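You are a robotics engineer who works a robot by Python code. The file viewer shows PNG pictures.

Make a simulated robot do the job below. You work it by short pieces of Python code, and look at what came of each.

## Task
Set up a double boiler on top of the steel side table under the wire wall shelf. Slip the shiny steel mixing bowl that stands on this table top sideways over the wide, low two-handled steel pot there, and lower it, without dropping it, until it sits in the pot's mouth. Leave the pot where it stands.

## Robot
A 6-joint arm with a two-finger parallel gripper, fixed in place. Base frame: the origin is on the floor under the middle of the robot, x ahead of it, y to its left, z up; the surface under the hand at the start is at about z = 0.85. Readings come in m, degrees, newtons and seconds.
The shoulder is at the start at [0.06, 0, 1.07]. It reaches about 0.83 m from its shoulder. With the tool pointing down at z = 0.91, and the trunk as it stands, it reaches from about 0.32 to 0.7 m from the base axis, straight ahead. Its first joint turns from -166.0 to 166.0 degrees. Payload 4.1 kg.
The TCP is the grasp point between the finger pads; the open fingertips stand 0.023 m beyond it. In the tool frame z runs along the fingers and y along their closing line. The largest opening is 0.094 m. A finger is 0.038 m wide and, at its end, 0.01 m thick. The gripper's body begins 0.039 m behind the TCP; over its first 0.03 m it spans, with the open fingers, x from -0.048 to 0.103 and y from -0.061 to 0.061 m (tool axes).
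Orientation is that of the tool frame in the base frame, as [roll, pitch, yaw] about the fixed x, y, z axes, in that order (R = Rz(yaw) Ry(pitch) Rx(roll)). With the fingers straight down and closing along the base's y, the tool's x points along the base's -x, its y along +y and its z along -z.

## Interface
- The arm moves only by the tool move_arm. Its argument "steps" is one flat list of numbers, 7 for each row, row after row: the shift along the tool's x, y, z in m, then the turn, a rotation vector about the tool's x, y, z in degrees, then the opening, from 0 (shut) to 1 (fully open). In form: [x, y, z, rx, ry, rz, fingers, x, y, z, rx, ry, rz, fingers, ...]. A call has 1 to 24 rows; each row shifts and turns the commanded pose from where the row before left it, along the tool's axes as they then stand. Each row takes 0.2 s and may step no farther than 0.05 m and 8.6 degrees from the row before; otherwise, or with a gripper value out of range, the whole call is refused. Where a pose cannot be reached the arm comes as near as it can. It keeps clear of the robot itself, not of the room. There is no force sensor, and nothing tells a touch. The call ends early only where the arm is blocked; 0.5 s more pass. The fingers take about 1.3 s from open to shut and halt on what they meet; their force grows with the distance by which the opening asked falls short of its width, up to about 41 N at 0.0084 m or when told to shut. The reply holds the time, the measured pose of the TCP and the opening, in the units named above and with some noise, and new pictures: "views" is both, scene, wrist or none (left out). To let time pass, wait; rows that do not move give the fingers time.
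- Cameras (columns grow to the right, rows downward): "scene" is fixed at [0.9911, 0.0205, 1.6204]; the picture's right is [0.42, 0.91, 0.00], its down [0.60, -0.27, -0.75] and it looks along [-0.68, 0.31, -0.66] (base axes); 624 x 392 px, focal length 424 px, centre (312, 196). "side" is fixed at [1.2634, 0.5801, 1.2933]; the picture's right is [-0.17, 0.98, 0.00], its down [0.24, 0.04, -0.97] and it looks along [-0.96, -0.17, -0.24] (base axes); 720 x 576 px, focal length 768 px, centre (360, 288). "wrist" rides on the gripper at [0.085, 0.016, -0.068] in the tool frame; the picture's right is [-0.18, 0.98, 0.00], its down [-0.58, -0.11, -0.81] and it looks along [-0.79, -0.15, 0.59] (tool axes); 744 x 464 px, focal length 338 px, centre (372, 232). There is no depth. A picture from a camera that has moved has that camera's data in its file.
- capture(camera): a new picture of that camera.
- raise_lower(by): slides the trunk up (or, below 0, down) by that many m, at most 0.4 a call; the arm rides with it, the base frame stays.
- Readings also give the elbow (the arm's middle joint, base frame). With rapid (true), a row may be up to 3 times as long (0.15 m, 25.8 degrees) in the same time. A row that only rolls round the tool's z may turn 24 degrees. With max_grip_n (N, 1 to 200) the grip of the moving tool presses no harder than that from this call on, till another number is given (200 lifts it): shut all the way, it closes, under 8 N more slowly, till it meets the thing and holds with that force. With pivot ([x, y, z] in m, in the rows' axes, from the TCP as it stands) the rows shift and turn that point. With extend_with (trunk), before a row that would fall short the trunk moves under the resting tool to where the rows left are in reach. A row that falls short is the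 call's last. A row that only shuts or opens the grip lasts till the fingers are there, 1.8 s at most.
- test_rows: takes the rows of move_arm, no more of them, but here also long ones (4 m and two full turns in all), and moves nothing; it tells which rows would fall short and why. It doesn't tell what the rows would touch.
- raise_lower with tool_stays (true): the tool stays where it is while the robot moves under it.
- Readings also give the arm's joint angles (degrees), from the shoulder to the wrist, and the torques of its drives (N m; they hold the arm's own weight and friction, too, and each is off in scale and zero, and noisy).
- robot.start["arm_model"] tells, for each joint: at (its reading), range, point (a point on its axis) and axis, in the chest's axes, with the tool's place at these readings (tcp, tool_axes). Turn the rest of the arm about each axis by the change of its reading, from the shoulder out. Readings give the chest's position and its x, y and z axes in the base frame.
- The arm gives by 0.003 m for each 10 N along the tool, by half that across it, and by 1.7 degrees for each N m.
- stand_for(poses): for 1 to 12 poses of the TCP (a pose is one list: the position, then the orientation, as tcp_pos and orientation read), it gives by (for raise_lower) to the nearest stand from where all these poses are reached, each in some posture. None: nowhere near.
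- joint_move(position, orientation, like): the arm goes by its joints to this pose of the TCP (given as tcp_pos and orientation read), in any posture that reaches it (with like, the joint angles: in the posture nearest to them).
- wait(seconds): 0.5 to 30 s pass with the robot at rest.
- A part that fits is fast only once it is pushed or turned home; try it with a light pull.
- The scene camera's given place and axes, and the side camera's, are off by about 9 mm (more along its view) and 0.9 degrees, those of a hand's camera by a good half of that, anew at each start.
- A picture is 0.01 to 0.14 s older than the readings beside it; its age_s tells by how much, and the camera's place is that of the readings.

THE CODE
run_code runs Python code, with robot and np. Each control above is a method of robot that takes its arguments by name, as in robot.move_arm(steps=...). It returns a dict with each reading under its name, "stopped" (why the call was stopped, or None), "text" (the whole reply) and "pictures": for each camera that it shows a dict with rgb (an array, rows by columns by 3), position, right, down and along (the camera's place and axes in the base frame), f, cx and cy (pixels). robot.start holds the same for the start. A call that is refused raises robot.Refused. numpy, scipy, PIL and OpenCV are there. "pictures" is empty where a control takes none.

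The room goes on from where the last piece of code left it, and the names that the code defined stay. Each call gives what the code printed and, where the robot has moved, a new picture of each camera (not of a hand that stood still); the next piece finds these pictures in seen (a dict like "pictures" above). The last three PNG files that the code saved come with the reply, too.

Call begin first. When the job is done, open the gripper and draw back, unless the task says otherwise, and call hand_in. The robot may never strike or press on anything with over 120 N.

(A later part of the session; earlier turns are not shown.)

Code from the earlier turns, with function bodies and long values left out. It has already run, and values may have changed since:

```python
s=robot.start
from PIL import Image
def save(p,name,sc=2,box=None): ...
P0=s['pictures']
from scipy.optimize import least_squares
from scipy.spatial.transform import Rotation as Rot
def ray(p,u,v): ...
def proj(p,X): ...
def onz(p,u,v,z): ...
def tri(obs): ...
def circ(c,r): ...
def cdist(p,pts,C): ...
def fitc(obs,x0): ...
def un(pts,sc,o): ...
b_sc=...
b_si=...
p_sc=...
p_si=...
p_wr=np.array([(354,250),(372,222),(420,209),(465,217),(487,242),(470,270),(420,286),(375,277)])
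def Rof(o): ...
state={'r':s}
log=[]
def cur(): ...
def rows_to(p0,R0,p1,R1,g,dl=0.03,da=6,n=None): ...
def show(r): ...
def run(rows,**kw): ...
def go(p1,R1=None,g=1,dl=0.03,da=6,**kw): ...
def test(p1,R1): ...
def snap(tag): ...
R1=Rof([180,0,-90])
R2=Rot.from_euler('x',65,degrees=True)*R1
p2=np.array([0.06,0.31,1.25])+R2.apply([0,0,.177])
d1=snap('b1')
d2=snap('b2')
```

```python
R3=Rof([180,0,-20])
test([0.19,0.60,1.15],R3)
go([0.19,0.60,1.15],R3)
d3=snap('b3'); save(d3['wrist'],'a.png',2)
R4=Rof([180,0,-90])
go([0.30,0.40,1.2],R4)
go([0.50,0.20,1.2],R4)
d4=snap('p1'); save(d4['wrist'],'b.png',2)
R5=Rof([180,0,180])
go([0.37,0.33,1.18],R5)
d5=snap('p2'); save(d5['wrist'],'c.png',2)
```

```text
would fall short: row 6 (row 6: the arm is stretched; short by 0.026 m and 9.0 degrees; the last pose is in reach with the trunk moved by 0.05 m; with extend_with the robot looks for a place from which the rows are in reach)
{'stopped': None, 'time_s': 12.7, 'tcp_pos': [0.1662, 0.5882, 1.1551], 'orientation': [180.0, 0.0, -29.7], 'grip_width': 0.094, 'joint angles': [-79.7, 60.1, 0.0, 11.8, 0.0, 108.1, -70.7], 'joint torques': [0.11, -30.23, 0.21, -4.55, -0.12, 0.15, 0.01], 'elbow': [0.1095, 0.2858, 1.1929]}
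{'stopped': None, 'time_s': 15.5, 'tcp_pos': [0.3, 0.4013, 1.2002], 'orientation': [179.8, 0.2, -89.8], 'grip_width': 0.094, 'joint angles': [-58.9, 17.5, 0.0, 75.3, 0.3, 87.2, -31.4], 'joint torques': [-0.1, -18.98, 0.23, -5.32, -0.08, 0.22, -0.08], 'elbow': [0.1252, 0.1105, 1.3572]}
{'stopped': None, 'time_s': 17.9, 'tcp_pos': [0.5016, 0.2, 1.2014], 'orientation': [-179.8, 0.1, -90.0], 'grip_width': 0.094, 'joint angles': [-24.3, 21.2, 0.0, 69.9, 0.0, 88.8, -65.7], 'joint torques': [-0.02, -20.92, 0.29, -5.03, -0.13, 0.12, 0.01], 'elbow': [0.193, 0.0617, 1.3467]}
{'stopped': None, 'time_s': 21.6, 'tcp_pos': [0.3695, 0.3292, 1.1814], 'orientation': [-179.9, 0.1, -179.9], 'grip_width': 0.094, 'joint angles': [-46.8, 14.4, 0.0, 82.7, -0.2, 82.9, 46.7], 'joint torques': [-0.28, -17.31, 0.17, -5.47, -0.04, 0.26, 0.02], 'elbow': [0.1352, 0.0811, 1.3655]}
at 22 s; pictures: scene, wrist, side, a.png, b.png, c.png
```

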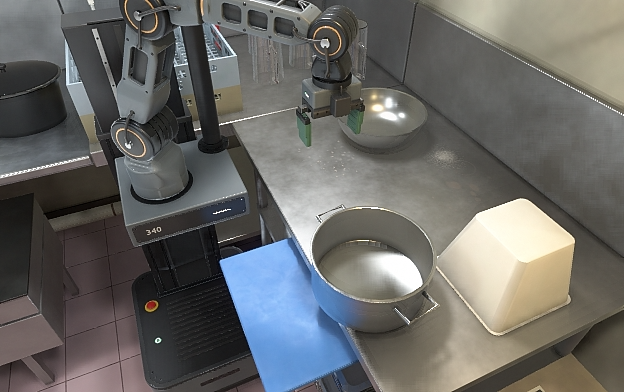

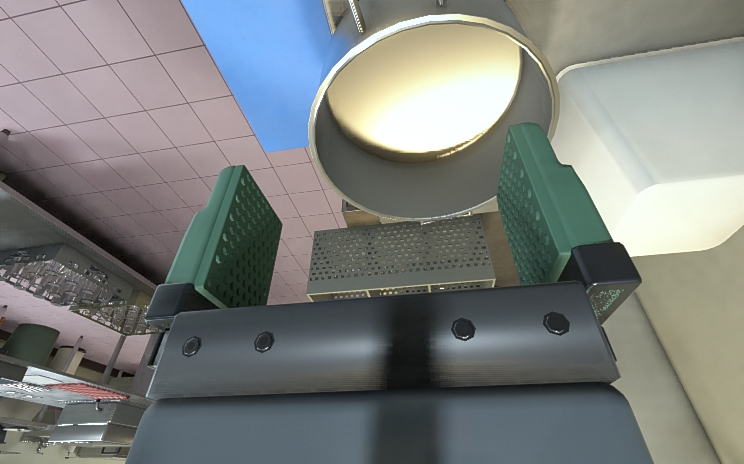

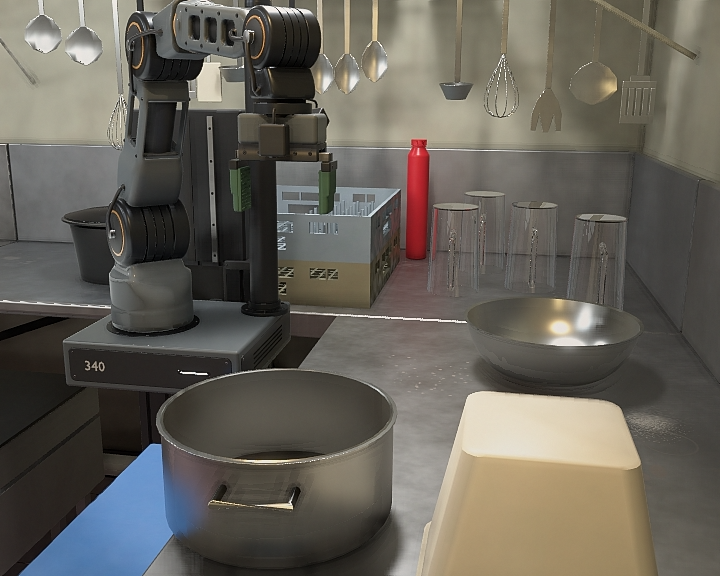

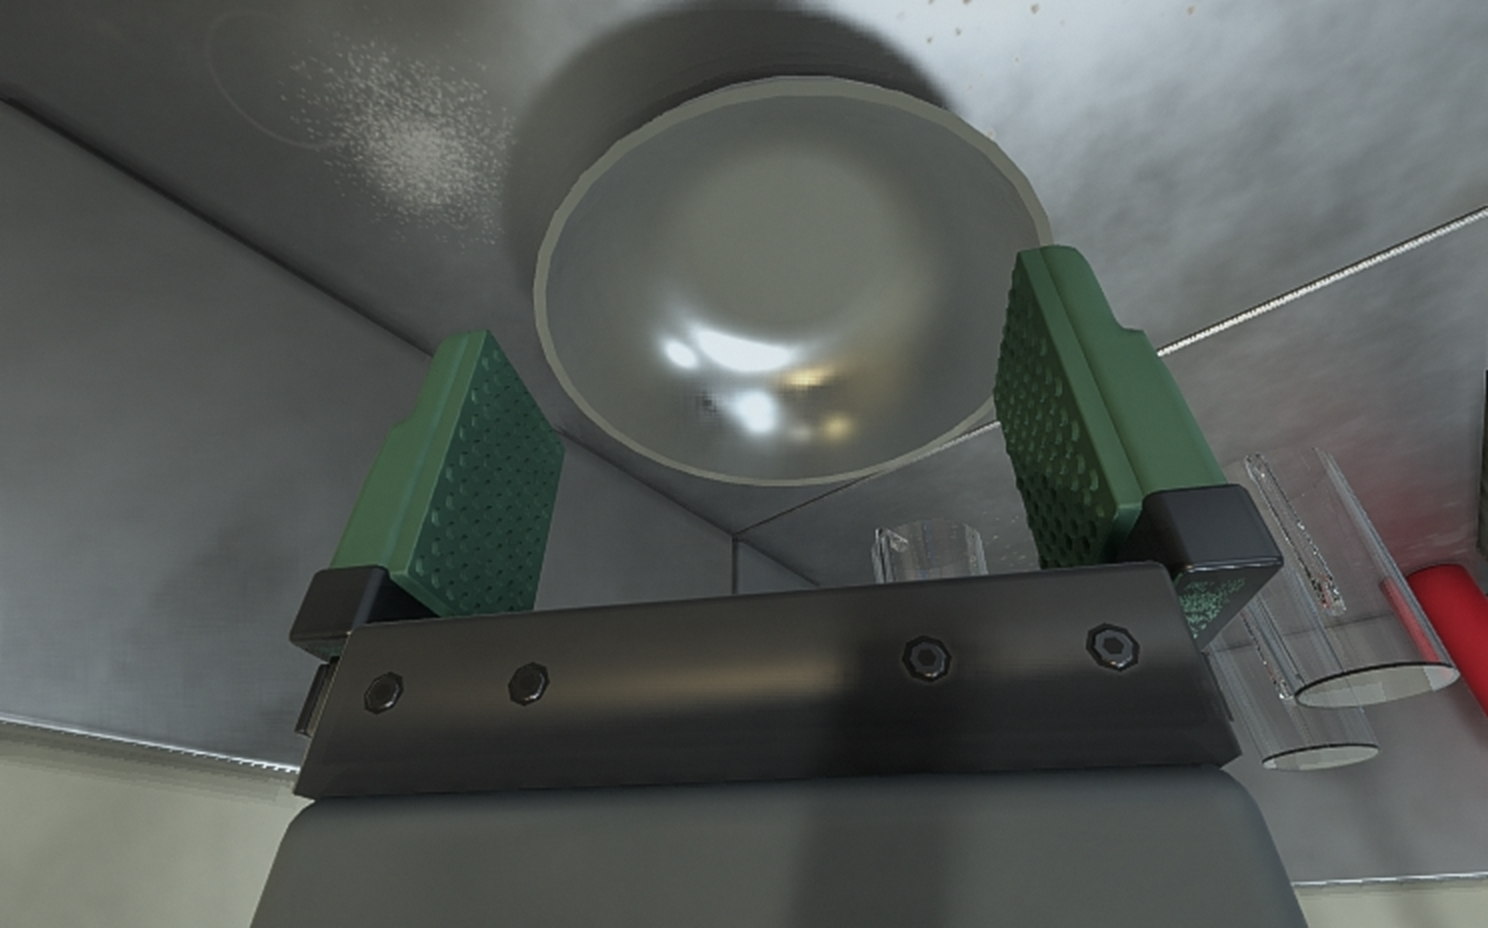

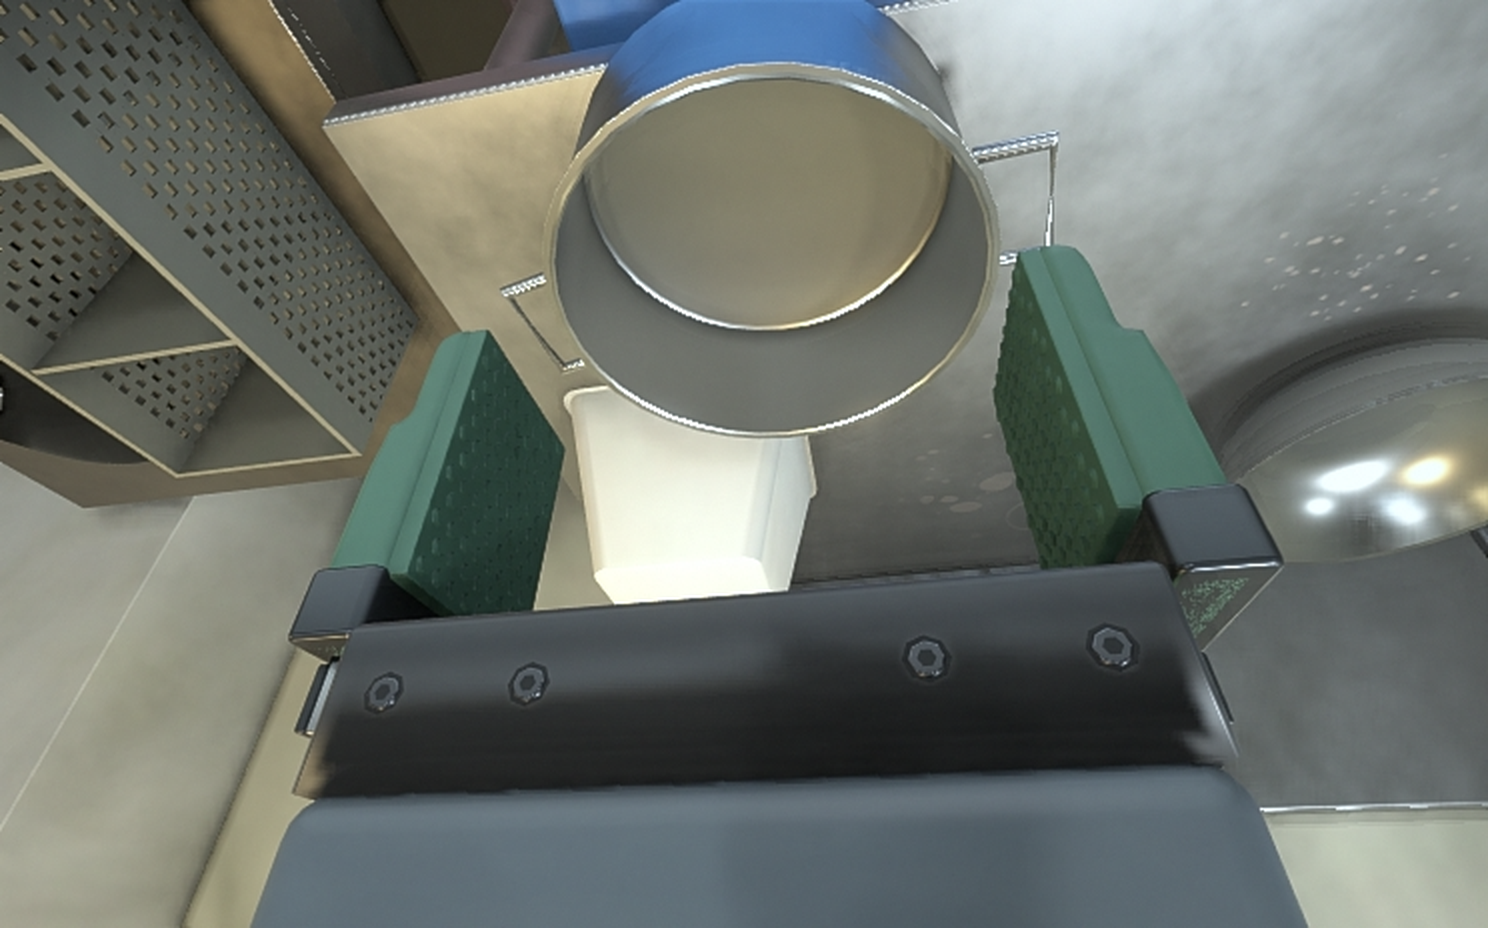

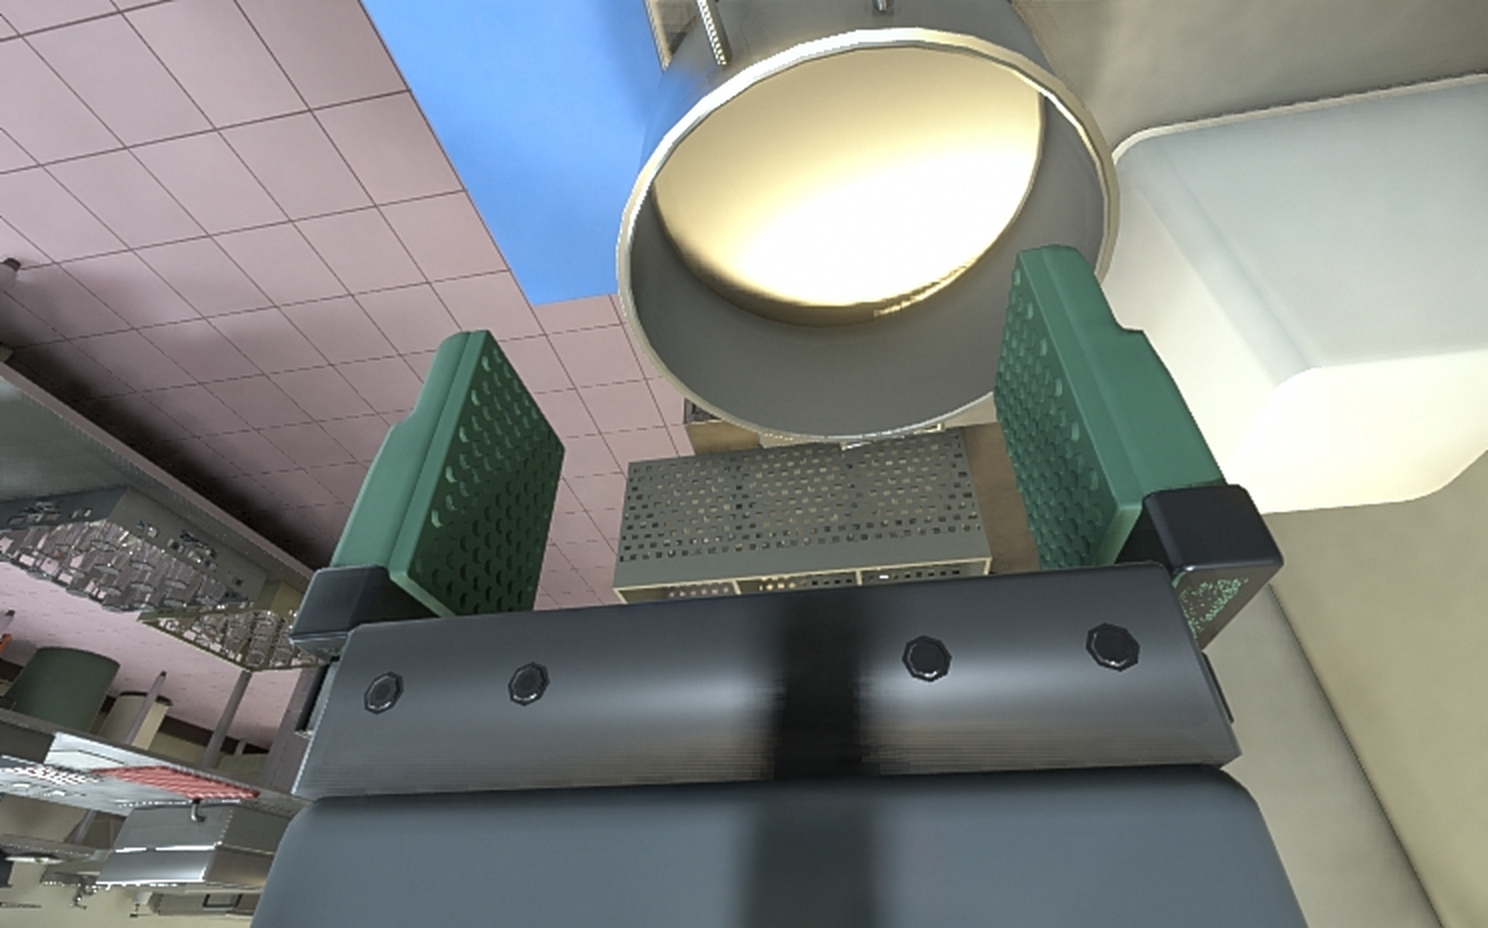

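```python
L={d['tag']:d for d in log}
def adj(p,x):
    B=np.c_[p['right'],p['down'],p['along']]
    B2=B@Rot.from_rotvec(np.radians(x[3:6])).as_matrix()
    q=dict(p);q['position']=np.array(p['position'])+B@(np.array(x[:3])*1e-3);q['right'],q['down'],q['along']=B2.T
    return q
h=lambda pts:np.array(pts)/2
bowl_obs=[('start','scene',b_sc),('start','side',b_si),
 ('b1','wrist',h([(677,440),(700,378),(760,322),(840,288),(920,279),(990,286),(1010,525),(950,546),(870,556),(780,545),(715,510)])),
 ('b2','wrist',h([(508,240),(525,168),(580,96),(670,43),(775,27),(880,46),(965,102),(1015,180),(985,350),(900,422),(770,456),(650,432),(560,368),(520,305)])),
 ('b3','wrist',h([(534,290),(555,213),(620,140),(700,97),(900,92),(990,140),(1045,212),(960,435),(880,472),(780,487),(680,471),(590,421),(548,360)]))]
pot_obs=[('start','scene',p_sc),('start','side',p_si),('start','wrist',p_wr),
 ('p1','wrist',h([(543,240),(570,165),(640,100),(720,68),(790,63),(870,78),(950,128),(992,195),(997,270),(960,355),(880,415),(770,438),(670,420),(590,365),(552,300)])),
 ('p2','wrist',h([(616,260),(640,175),(710,95),(800,45),(900,27),(1000,43),(1075,97),(1118,185),(1108,270),(960,415),(850,443),(740,425),(660,370),(624,310)]))]
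pts_obs={
 'h1':[('start','scene',295+128/6,195+125/6),('p1','wrist',1057/2,138/2)],
 'h2':[('start','scene',295+690/6,195+775/6),('p1','wrist',503/2,292/2),('start','side',420/2,1008/2)],
 'h3':[('start','scene',295+863/6,195+660/6),('p1','wrist',565/2,368/2),('start','side',587/2,1014/2)],
 'wallc':[('start','scene',320+665/8,75+72/8),('b3','wrist',735/2,537/2),('start','side',1365/2,665/2)],
 'spot':[('b1','wrist',891/2,196/2),('b3','wrist',1035/2,8/2)],
 'tc':[('start','scene',582/2.5,312/2.5),('start','side',672/2,634/2)],
}
del pts_obs['spot']
tool_obs=[('start','wrist',[.019,-.047,.023],(487/2,331/2)),('start','wrist',[-.019,-.047,.023],(565/2,450/2)),('start','wrist',[.019,.047,.023],(1019/2,252/2)),('start','wrist',[-.019,.047,.023],(994/2,395/2)),
 ('start','scene',[-.0,-.052,.023],(657/2.5,122/2.5)),('start','scene',[0,.052,.023],(762/2.5,105/2.5)),
 ('start','side',[0,-.052,.023],(636/2,287/2)),('start','side',[0,.052,.023],(768/2,289/2)),
 ('p2','side',[0,-.052,.023],(241,211)),('p2','side',[0,.052,.023],(327,213)),('p2','scene',[0,-.052,.023],(306,145)),('p2','scene',[0,.052,.023],(356,133))]
ci={'wrist':0,'scene':6,'side':12}
def cam(x,t,c): return adj(L[t][c],x[ci[c]:ci[c]+6])
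names=list(pts_obs)
def res(x,v=False):
    out=[]
    for c,sg in(('wrist',[4,4,5,.5,.5,.5]),('scene',[8,8,12,.8,.8,.8]),('side',[8,8,12,.8,.8,.8])):
        out.append(x[ci[c]:ci[c]+6]/np.array(sg))
    for obs,k in((bowl_obs,18),(pot_obs,22)):
        for t,c,pts in obs:
            e=cdist(cam(x,t,c),pts,circ(x[k:k+3]*1e-3,x[k+3]*1e-3));out.append(e/1.0)
            if v:print(t,c,e.round(1))
    for i,n in enumerate(names):
        for t,c,u,w in pts_obs[n]:
            e=proj(cam(x,t,c),x[26+3*i:29+3*i]*1e-3)[0]-[u,w];out.append(e/1.0)
            if v:print(n,t,c,e.round(1))
    for t,c,X,uv in tool_obs:
        e=proj(cam(x,t,c),L[t]['pos']+L[t]['R'].apply(X))[0]-uv;out.append(e/(3 if c=='wrist' else 1.2))
        if v:print('tool',t,c,e.round(1))
    return np.concatenate(out)
x0=np.r_[np.zeros(18)+.01,10,680,945,143,520,360,970,127,np.concatenate([tri([(L[t][c],u,w) for t,c,u,w in pts_obs[n]])[0]*1e3 for n in names])]
sol=least_squares(res,x0,loss='soft_l1');X=sol.x
res(X,True)
print(X[:18].reshape(3,6).round(2));print('bowl',X[18:22].round(1),'pot',X[22:26].round(1));print(dict(zip(names,X[26:].reshape(-1,3).round(1))))
print(np.sqrt(np.diag(np.linalg.inv(sol.jac.T@sol.jac)))[18:26].round(1))
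```

```text
start scene [ 0.6  0.4  0.3  0.4  0.5  0.1  0.2 -1.7  0.3  0.   0.4 -0.3]
start side [-1.1  0.2  0.5  0.1 -0.4  0.4 -0.1 -0.4 -0.9  0.   0.3  0.4  0.1  0.3]
b1 wrist [-0.9 -0.9  1.1  2.   0.8 -0.2  0.9  0.9  0.4  0.1 -1.4]
b2 wrist [ 0.1  0.  -0.2  0.3 -0.4 -0.1 -1.  -0.6  0.2  1.1  1.6 -0.1 -1.3 -0.6]
b3 wrist [-0.5 -0.1  0.3  1.2  1.1  0.1 -0.3 -0.1 -0.2  0.1  0.2  0.9 -0.4]
start scene [-0.1  0.9  0.7  0.7  0.2 -0.4 -0.   0.2 -0.1  0.   0.1  0.5]
start side [ 0.3  1.4  1.2  0.5 -1.3 -2.   0.9  0.3  1.3 -0.9 -0.1 -0.3]
start wrist [-0.   2.8  1.7 -0.6 -2.8 -0.6  1.5  0.1]
p1 wrist [ 0.4  0.3 -0.2  0.2 -0.3 -0.1 -0.4 -1.  -1.7  0.1  0.6  0.1 -0.1 -0.9
 -1. ]
p2 wrist [ 0.4 -0.2 -0.7  0.2  0.6  1.4 -0.5 -0.1  0.1  0.   1.2  0.2 -0.7  0. ]
h1 start scene [-0.4  0.5]
h1 p1 wrist [0.1 0.2]
h2 start scene [-0.1 -0.4]
h2 p1 wrist [-0.5 -0.3]
h2 start side [0.3 0. ]
h3 start scene [-0.1  0.2]
h3 p1 wrist [0.5 0.8]
h3 start side [-0.4  0.2]
wallc start scene [-0.2 -1.1]
wallc b3 wrist [-0.5  0.5]
wallc start side [-0.5  0.8]
tc start scene [ 0.1 -0.2]
tc start side [-0.1  0.1]
tool start wrist [ 1.4 -4.8]
tool start wrist [ 1.4 -2.9]
tool start wrist [-3.7 -2.7]
tool start wrist [-3.2  1. ]
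tool start scene [-0.2 -0.3]
tool start scene [-1.3 -0.8]
tool start side [ 0.5 -0.6]
tool start side [-0.6 -0.5]
tool p2 side [ 1.8 -1. ]
tool p2 side [-1.4 -0.2]
tool p2 scene [ 0.1 -1.3]
tool p2 scene [-2.3 -1.6]
[[-2.280e+00 -1.490e+00 -1.066e+01  2.300e-01  1.000e-02 -5.400e-01]
 [-8.640e+00 -1.393e+01 -1.106e+01 -1.160e+00 -2.800e-01 -3.900e-01]
 [ 2.830e+00 -3.740e+00 -4.320e+00 -3.600e-01 -4.000e-02 -3.600e-01]]
bowl [ 18.5 681.8 940.  143.8] pot [519.8 361.3 965.4 127.9]
{'h1': array([369.3, 300. , 949.5]), 'h2': array([683.9, 345.6, 942.9]), 'h3': array([672.3, 418.5, 941. ]), 'wallc': array([-242.3,  949.1,  851. ]), 'tc': array([-231.6,  266.3,  847.4])}
[0.5 0.5 1.3 0.5 0.4 0.4 1.4 0.6]
at 22 s; pictures: none, as the robot has not moved
```

```python
from PIL import ImageDraw, ImageOps
B=X[18:21]*1e-3;RB=X[21]*1e-3;PT=X[22:25]*1e-3;RP=X[25]*1e-3
def C(p,c): return adj(p,X[ci[c]:ci[c]+6])
def over(p,curves,name,sc,box=None,auto=False):
    im=Image.fromarray(np.asarray(p['rgb']).astype(np.uint8))
    if box is None: box=(0,0,im.width,im.height)
    im=im.crop(box)
    if auto: im=im.point(lambda v:int(min(255,max(0,(v-auto[0])*255/(auto[1]-auto[0])))))
    im=im.resize((int(im.width*sc),int(im.height*sc)),Image.BICUBIC)
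    dr=ImageDraw.Draw(im)
    for cv,col in curves:
        q=(proj(p,cv)-box[:2])*sc
        for u,v in q[::max(1,len(q)//120)]: dr.ellipse([u-1,v-1,u+1,v+1],fill=col)
    im.save(name)
over(C(L['b2']['side'],'side'),[],'a.png',7,(455,285,655,405),(30,130))
over(C(L['p2']['side'],'side'),[],'b.png',7,(455,285,655,405),(30,130))
ps=C(P0['side'],'side')
sil=un([(75,240),(100,310),(150,410),(200,465),(260,520),(1115,290),(1085,350),(1050,420),(990,505),(930,560),(850,592),(700,610)],6,(455,285))
for z in np.arange(.935,.849,-.005):
    print(round(z,3), np.array([np.linalg.norm(onz(ps,u,v,z)[:2]-B[:2]) for u,v in sil]).round(3))
```

```text
0.935 [0.142 0.164 0.213 0.24  0.267 0.139 0.148 0.178 0.225 0.257 0.277 0.291]
0.93 [0.138 0.155 0.201 0.227 0.254 0.139 0.142 0.168 0.213 0.244 0.264 0.278]
0.925 [0.137 0.147 0.189 0.215 0.241 0.141 0.137 0.158 0.201 0.232 0.251 0.264]
0.92 [0.137 0.14  0.177 0.202 0.228 0.145 0.134 0.149 0.189 0.219 0.238 0.251]
0.915 [0.139 0.134 0.166 0.19  0.215 0.151 0.133 0.142 0.177 0.207 0.225 0.238]
0.91 [0.143 0.131 0.156 0.178 0.203 0.158 0.134 0.135 0.167 0.195 0.212 0.225]
0.905 [0.149 0.129 0.146 0.166 0.19  0.167 0.137 0.13  0.156 0.183 0.2   0.212]
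0.9 [0.157 0.129 0.137 0.155 0.178 0.177 0.141 0.127 0.147 0.171 0.188 0.199]
0.895 [0.166 0.131 0.13  0.145 0.166 0.188 0.148 0.126 0.138 0.16  0.175 0.186]
0.89 [0.175 0.135 0.123 0.135 0.154 0.2   0.155 0.127 0.13  0.15  0.163 0.173]
0.885 [0.186 0.141 0.118 0.125 0.143 0.213 0.164 0.129 0.123 0.139 0.152 0.16 ]
0.88 [0.198 0.148 0.115 0.117 0.132 0.226 0.174 0.133 0.118 0.13  0.14  0.148]
0.875 [0.21  0.156 0.114 0.11  0.121 0.239 0.185 0.139 0.115 0.121 0.129 0.135]
0.87 [0.223 0.165 0.114 0.105 0.112 0.253 0.197 0.146 0.113 0.114 0.119 0.122]
0.865 [0.237 0.176 0.117 0.101 0.103 0.268 0.209 0.154 0.113 0.108 0.109 0.11 ]
0.86 [0.25  0.187 0.121 0.099 0.095 0.282 0.222 0.164 0.115 0.103 0.1   0.098]
0.855 [0.264 0.198 0.126 0.099 0.089 0.297 0.235 0.174 0.119 0.1   0.092 0.086]
0.85 [0.279 0.211 0.133 0.102 0.084 0.313 0.249 0.185 0.124 0.099 0.086 0.074]
at 22 s; pictures: a.png, b.png
```

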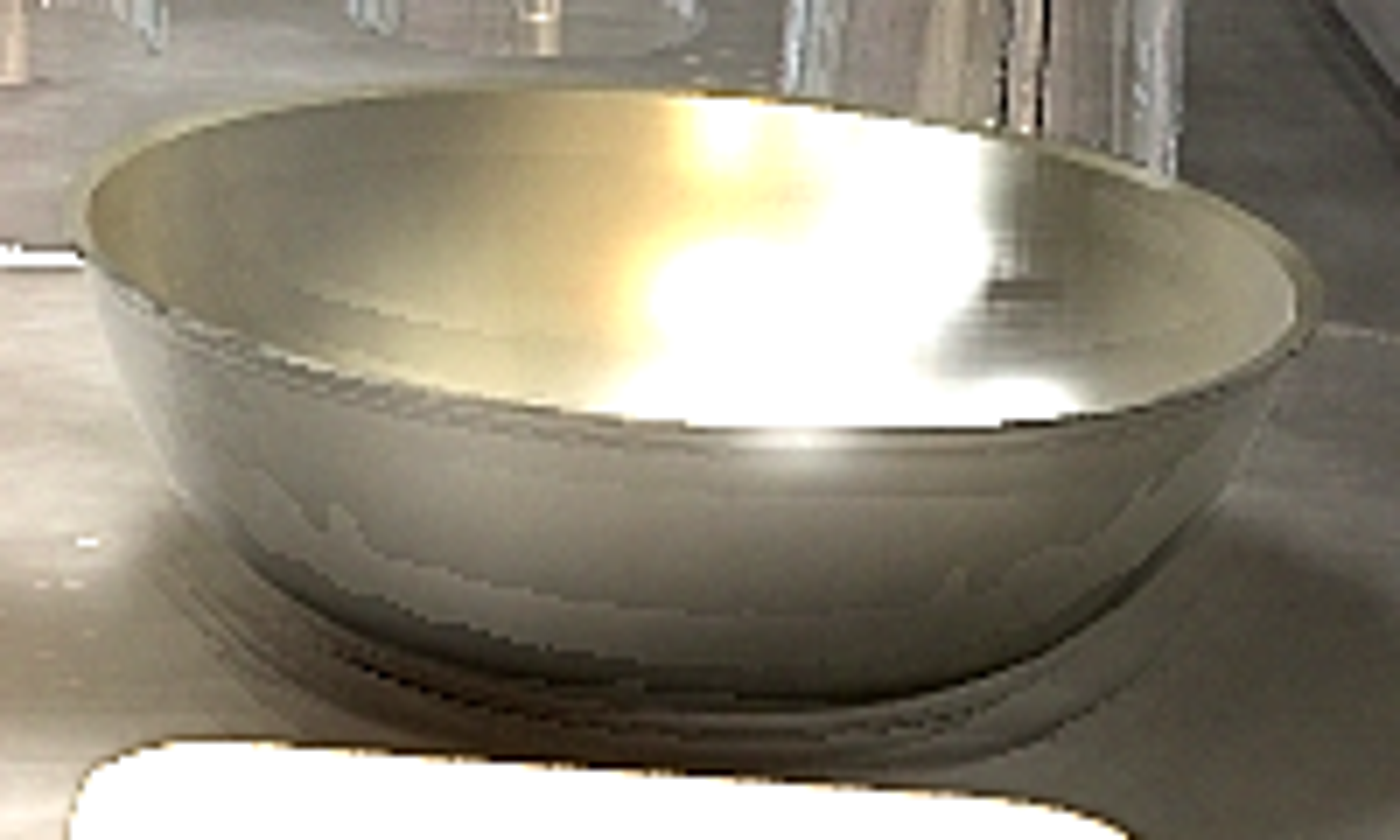

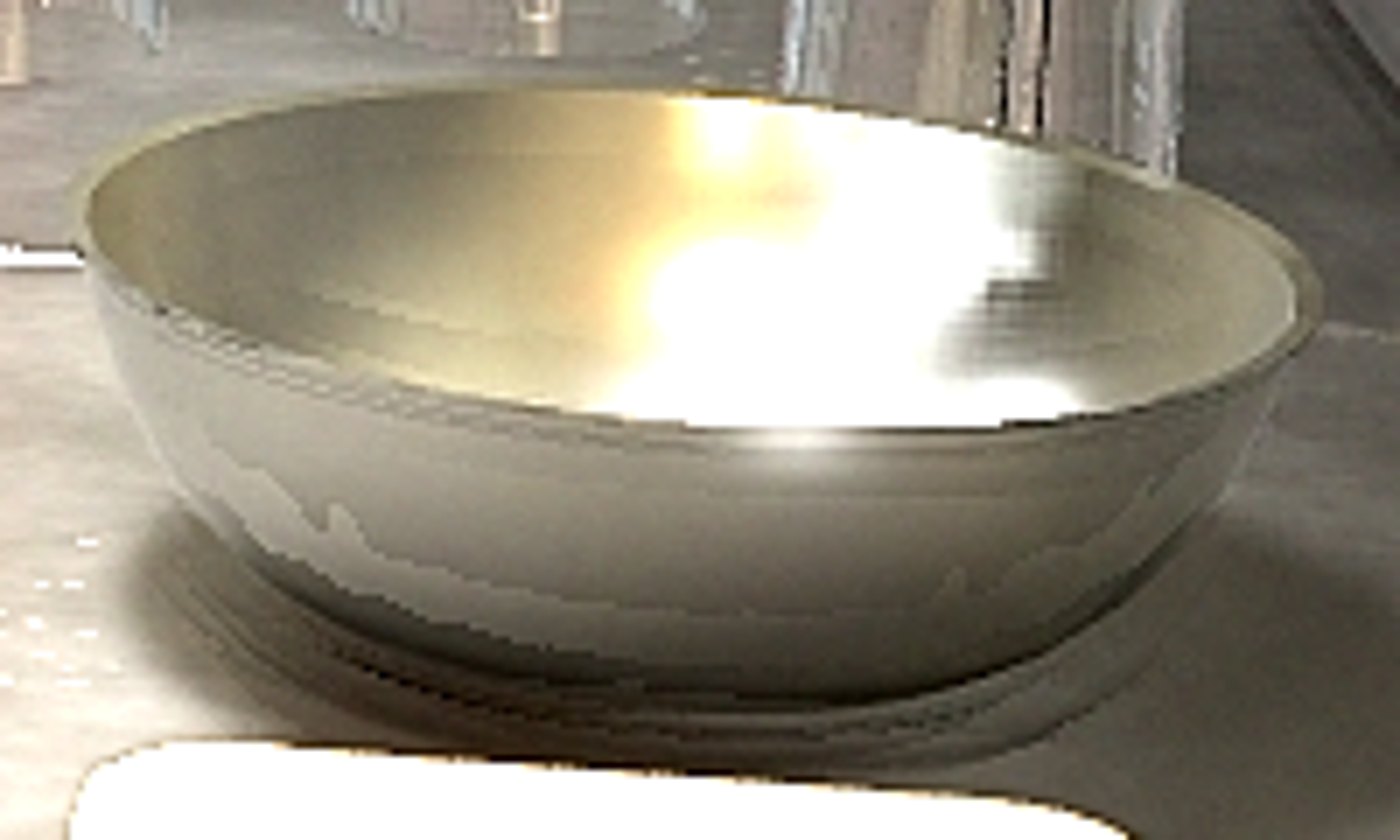

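```python
def toolR(az,t):
    e=np.array([np.cos(np.radians(az)),np.sin(np.radians(az)),0]);Z=np.array([0,0,1.]);t=np.radians(t)
    z=np.sin(t)*e-np.cos(t)*Z;y=np.cos(t)*e+np.sin(t)*Z
    return Rot.from_matrix(np.c_[np.cross(y,z),y,z]),e
azB=np.degrees(np.arctan2(B[1],B[0]-.06));azP=np.degrees(np.arctan2(PT[1],PT[0]-.06));print(azB,azP)
RG,eB=toolR(azB,21)
G=B-0.137*eB+[0,0,-0.011]
RPl,eP=toolR(azP,21)
GP=PT-0.137*eP+[0,0,0.052-0.011]
print(G,GP)
print(robot.stand_for(poses=[list(map(float,np.r_[p,R.as_euler('xyz',degrees=True)])) for p,R in((G,RG),(G+[0,0,.17],RG),(GP,RPl),(GP+[0,0,.1],RPl))])['text'])
pre=G-RG.apply([0,0,.07])
go([0.05,0.48,1.12],RG,g=.6)
go(pre,RG,g=.6,dl=.02)
d=snap('pre')
over(C(d['wrist'],'wrist'),[(circ(B,RB),'red')],'a.png',2)
```

```text
93.48318684632825 38.15674753655814
[0.02682449 0.54503943 0.92897632] [0.41206839 0.2766204  1.0064085 ]
by: 0.0
{'stopped': None, 'time_s': 24.5, 'tcp_pos': [0.0495, 0.476, 1.1204], 'orientation': [159.2, 0.2, -176.3], 'grip_width': 0.0558, 'joint angles': [-91.0, 9.4, 0.0, 101.8, 1.2, 48.0, 86.6], 'joint torques': [0.45, -16.74, 0.16, -5.2, 0.11, -0.29, -0.05], 'elbow': [0.0564, 0.0887, 1.3736]}
{'stopped': None, 'time_s': 26.4, 'tcp_pos': [0.0263, 0.5234, 0.9921], 'orientation': [159.0, -0.4, -176.7], 'grip_width': 0.0558, 'joint angles': [-93.5, 26.6, 0.0, 100.8, 0.6, 31.6, 89.8], 'joint torques': [0.85, -21.44, 0.2, -4.86, 0.07, -0.33, -0.05], 'elbow': [0.0507, 0.1735, 1.336]}
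at 26 s; pictures: scene, wrist, side, a.png
```

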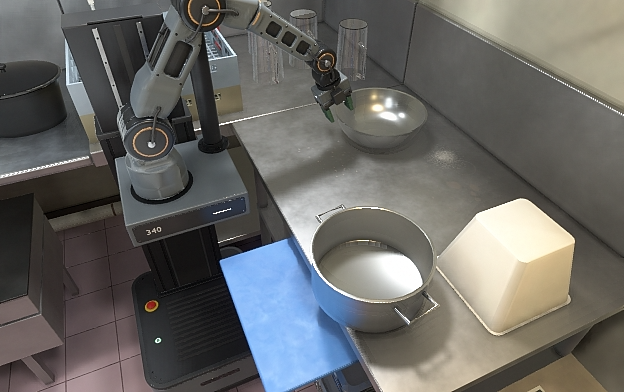

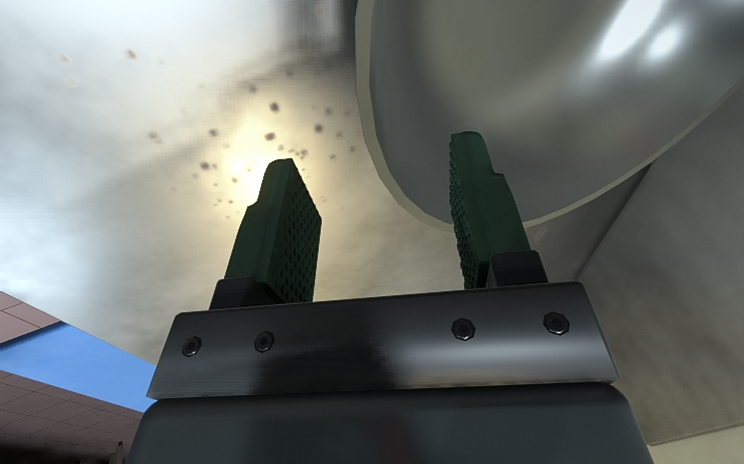

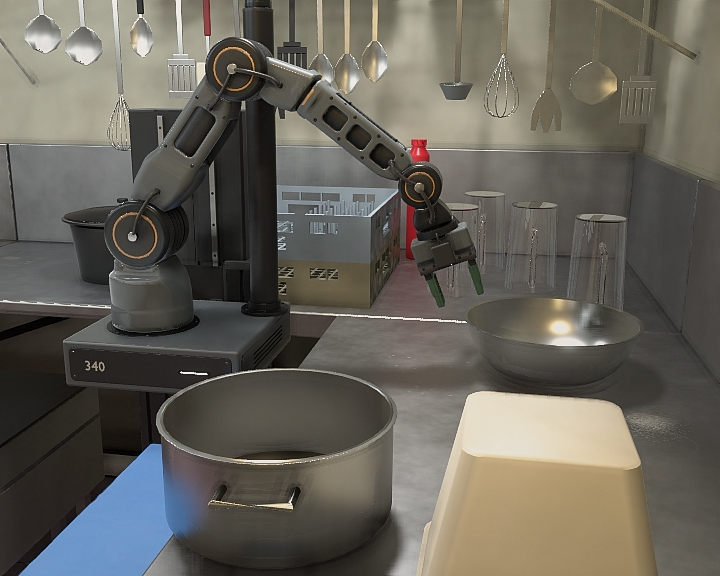

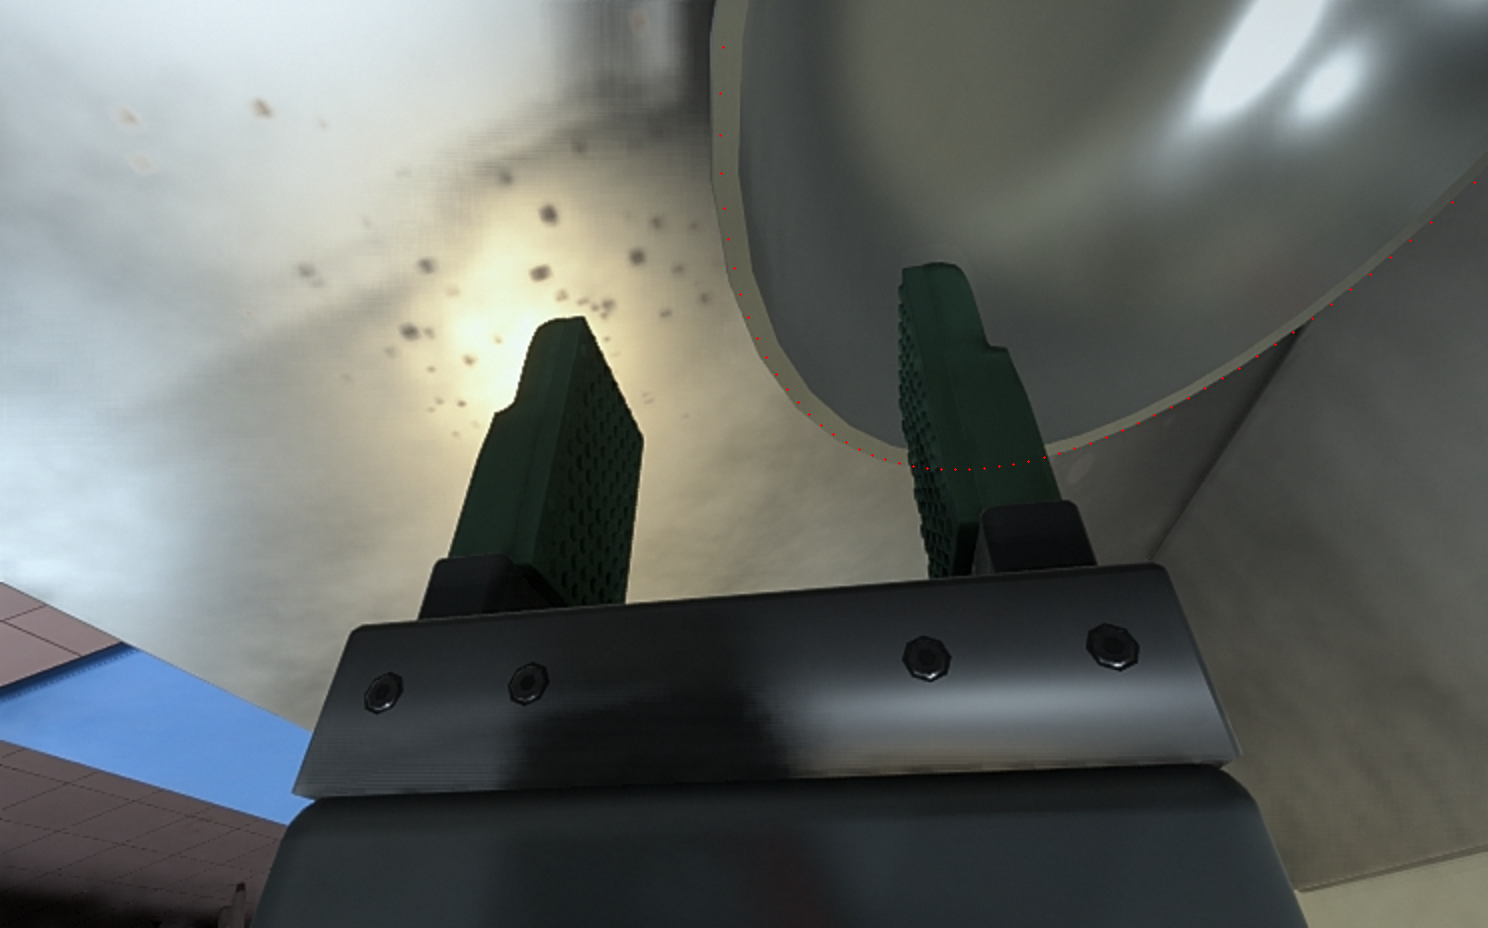

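```python
def wait(t=.6):
    r=robot.wait(seconds=t);state['r']=r;show(r);return r
wait(); print(pre)
G2=G-0.001*eB
go(G2-RG.apply([0,0,.03]),RG,g=.6,dl=.012); wait()
go(G2,RG,g=.6,dl=.008); wait(); print(G2)
d=snap('at')
over(C(d['wrist'],'wrist'),[(circ(B,RB),'red')],'a.png',2)
over(C(d['side'],'side'),[],'b.png',5,(410,240,660,410))
```

```text
{'stopped': None, 'time_s': 27.0, 'tcp_pos': [0.0266, 0.5236, 0.9919], 'orientation': [159.0, -0.4, -176.7], 'grip_width': 0.0558, 'joint angles': [-93.4, 26.6, 0.0, 100.8, 0.6, 31.5, 89.8], 'joint torques': [0.25, -22.11, 0.25, -4.83, 0.03, -0.23, -0.03], 'elbow': [0.0507, 0.1735, 1.336]}
[0.0283486  0.52000002 0.99432695]
{'stopped': None, 'time_s': 28.1, 'tcp_pos': [0.0298, 0.5321, 0.9574], 'orientation': [159.1, 0.1, -176.7], 'grip_width': 0.0558, 'joint angles': [-93.3, 31.2, 0.0, 100.1, -0.2, 27.9, 90.1], 'joint torques': [0.09, -22.67, 0.25, -4.45, 0.0, -0.31, -0.02], 'elbow': [0.0493, 0.1935, 1.3201]}
{'stopped': None, 'time_s': 28.7, 'tcp_pos': [0.0297, 0.5321, 0.9575], 'orientation': [159.1, 0.1, -176.7], 'grip_width': 0.0558, 'joint angles': [-93.3, 31.2, 0.0, 100.1, -0.2, 27.9, 90.1], 'joint torques': [0.17, -22.8, 0.2, -4.65, 0.01, -0.24, -0.04], 'elbow': [0.0493, 0.1935, 1.3201]}
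{'stopped': None, 'time_s': 30.0, 'tcp_pos': [0.0276, 0.5411, 0.9294], 'orientation': [158.9, 0.2, -176.4], 'grip_width': 0.0558, 'joint angles': [-93.5, 35.8, 0.0, 98.1, -0.4, 25.1, 90.2], 'joint torques': [0.2, -24.24, 0.28, -4.3, 0.02, -0.26, -0.04], 'elbow': [0.0445, 0.2107, 1.3013]}
{'stopped': None, 'time_s': 30.6, 'tcp_pos': [0.0276, 0.5415, 0.929], 'orientation': [158.9, 0.2, -176.4], 'grip_width': 0.0558, 'joint angles': [-93.5, 35.8, 0.0, 98.1, -0.4, 25.1, 90.2], 'joint torques': [0.22, -23.86, 0.2, -4.39, 0.0, -0.24, -0.02], 'elbow': [0.0445, 0.2107, 1.3013]}
[0.02688525 0.54404128 0.92897632]
at 31 s; pictures: scene, wrist, side, a.png, b.png
```

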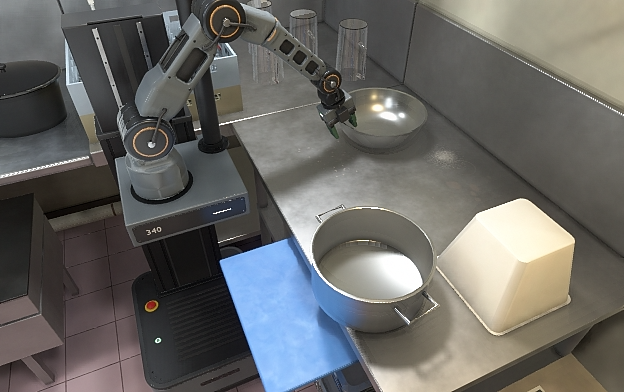

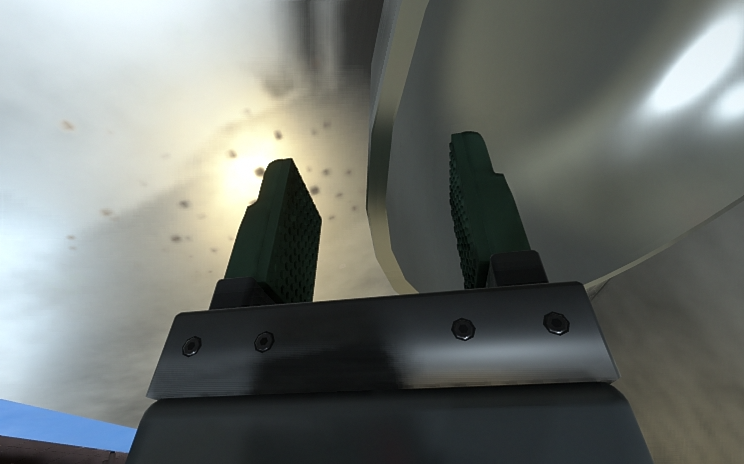

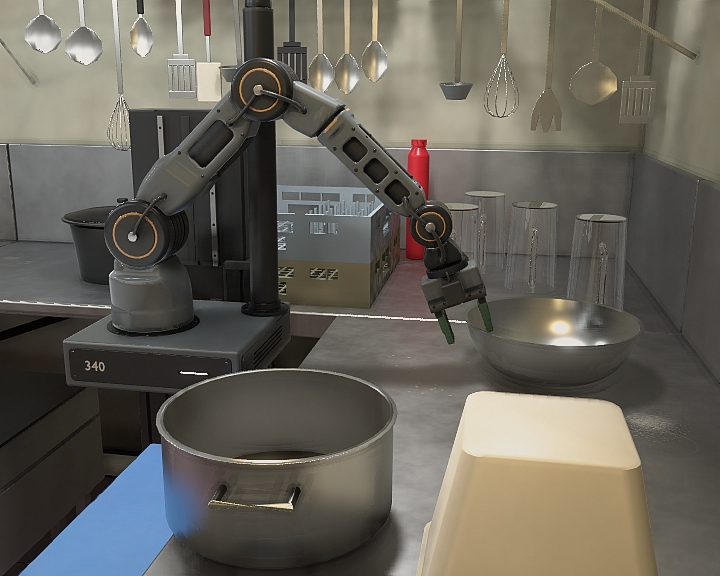

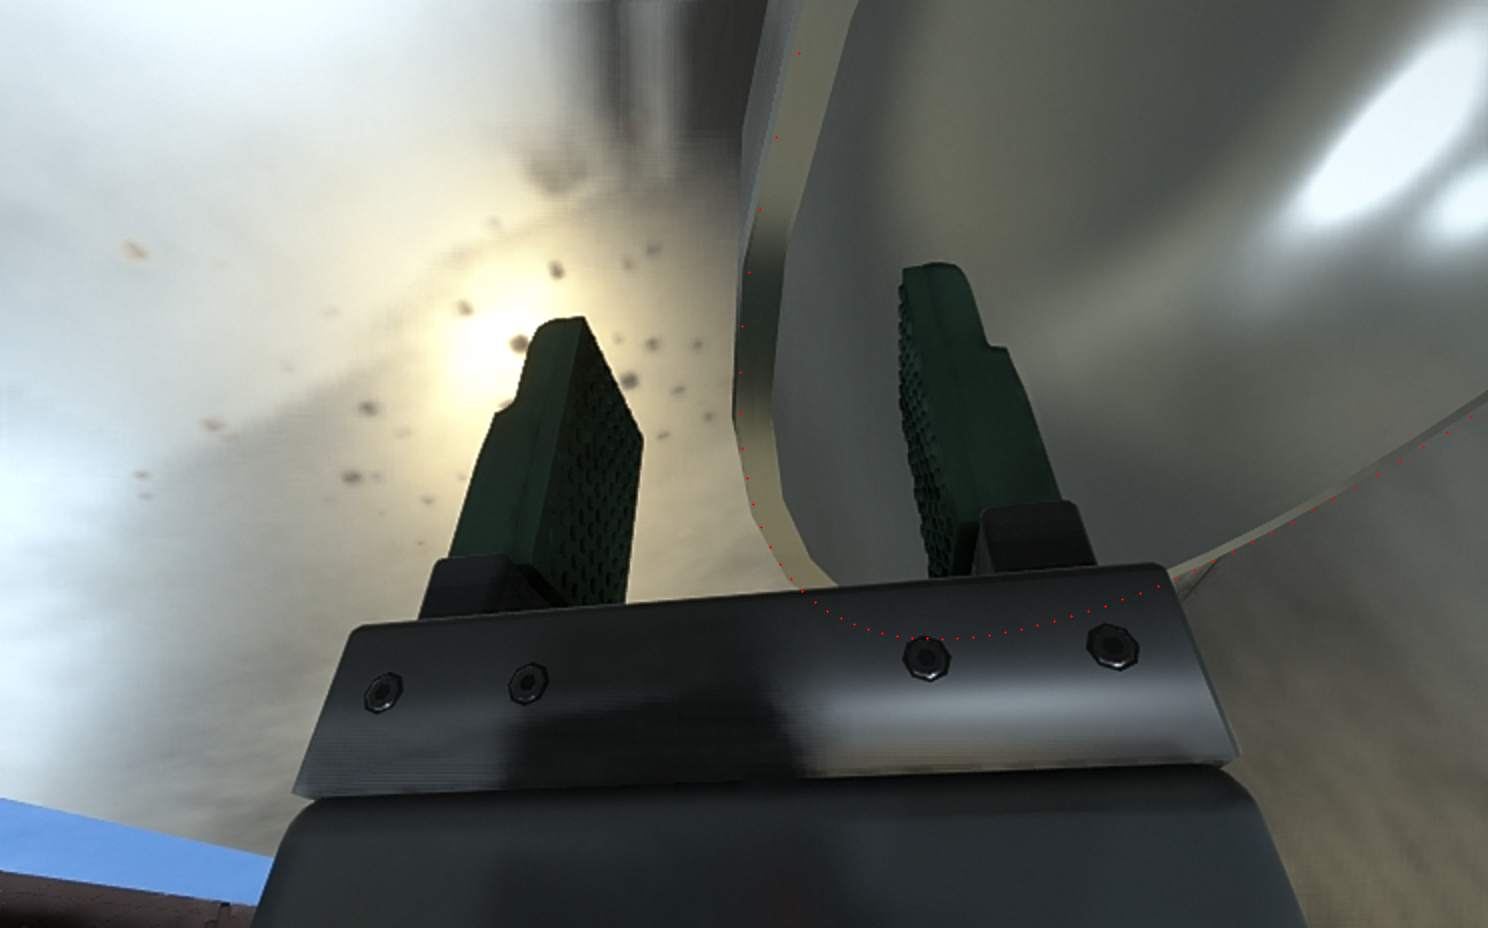

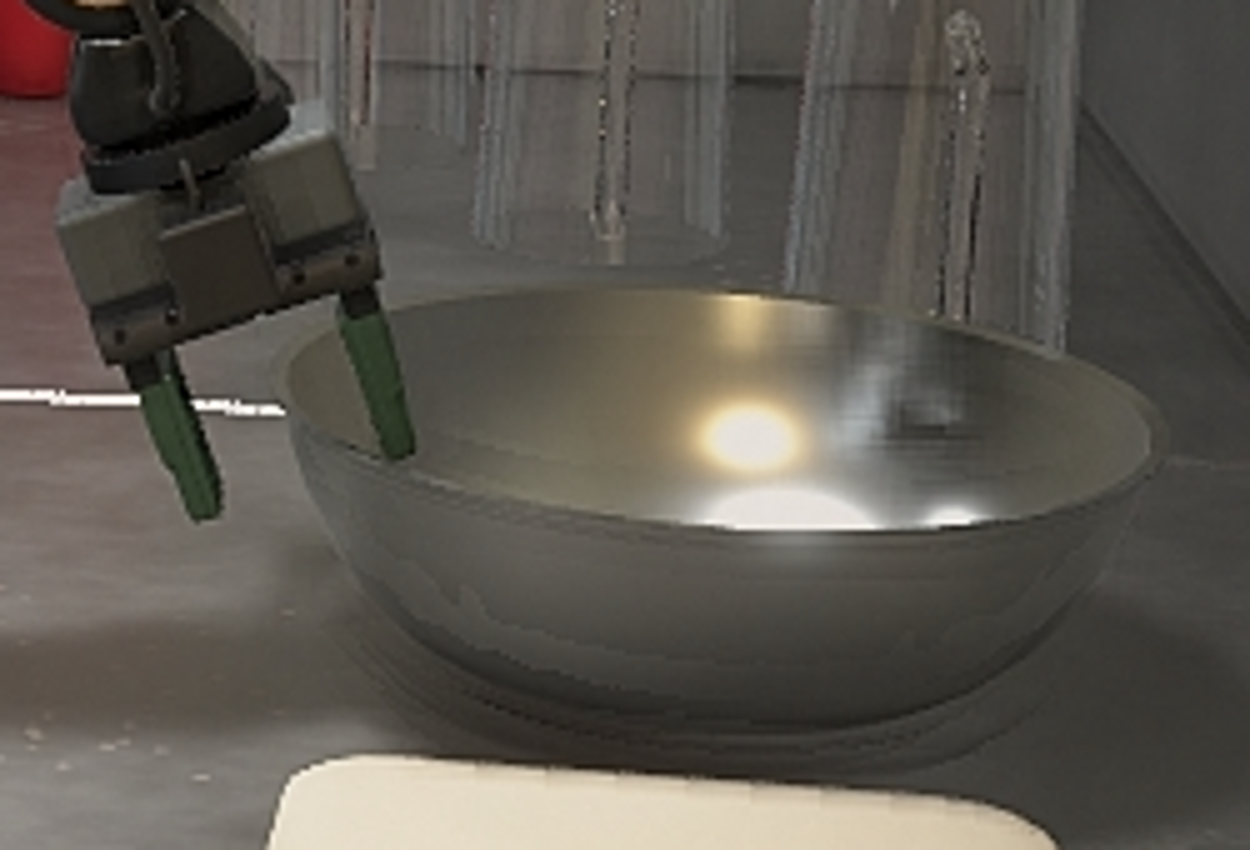

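```python
run([[0,0,0,0,0,0,g] for g in (.5,.4,.3,.22,.16,.12,.08,.04,0)])
wait(1.0)
d=snap('grip')
over(C(d['wrist'],'wrist'),[(circ(B,RB),'red')],'a.png',2)
over(C(d['side'],'side'),[(circ(B,RB),'red')],'b.png',5,(410,240,660,410))
```

```text
{'stopped': None, 'time_s': 34.2, 'tcp_pos': [0.0274, 0.5415, 0.9295], 'orientation': [158.4, 0.1, -176.7], 'grip_width': 0.007, 'joint angles': [-93.5, 35.6, 0.0, 98.5, 0.0, 24.3, 90.1], 'joint torques': [0.0, -22.83, 0.2, -3.71, -0.17, 0.23, -0.11], 'elbow': [0.0487, 0.2098, 1.3055]}
{'stopped': None, 'time_s': 35.2, 'tcp_pos': [0.0274, 0.5414, 0.9295], 'orientation': [158.4, 0.1, -176.7], 'grip_width': 0.007, 'joint angles': [-93.5, 35.6, 0.0, 98.5, 0.0, 24.3, 90.1], 'joint torques': [-0.06, -22.36, 0.24, -3.8, -0.12, 0.3, -0.15], 'elbow': [0.0487, 0.2098, 1.3055]}
at 35 s; pictures: scene, wrist, side, a.png, b.png
```

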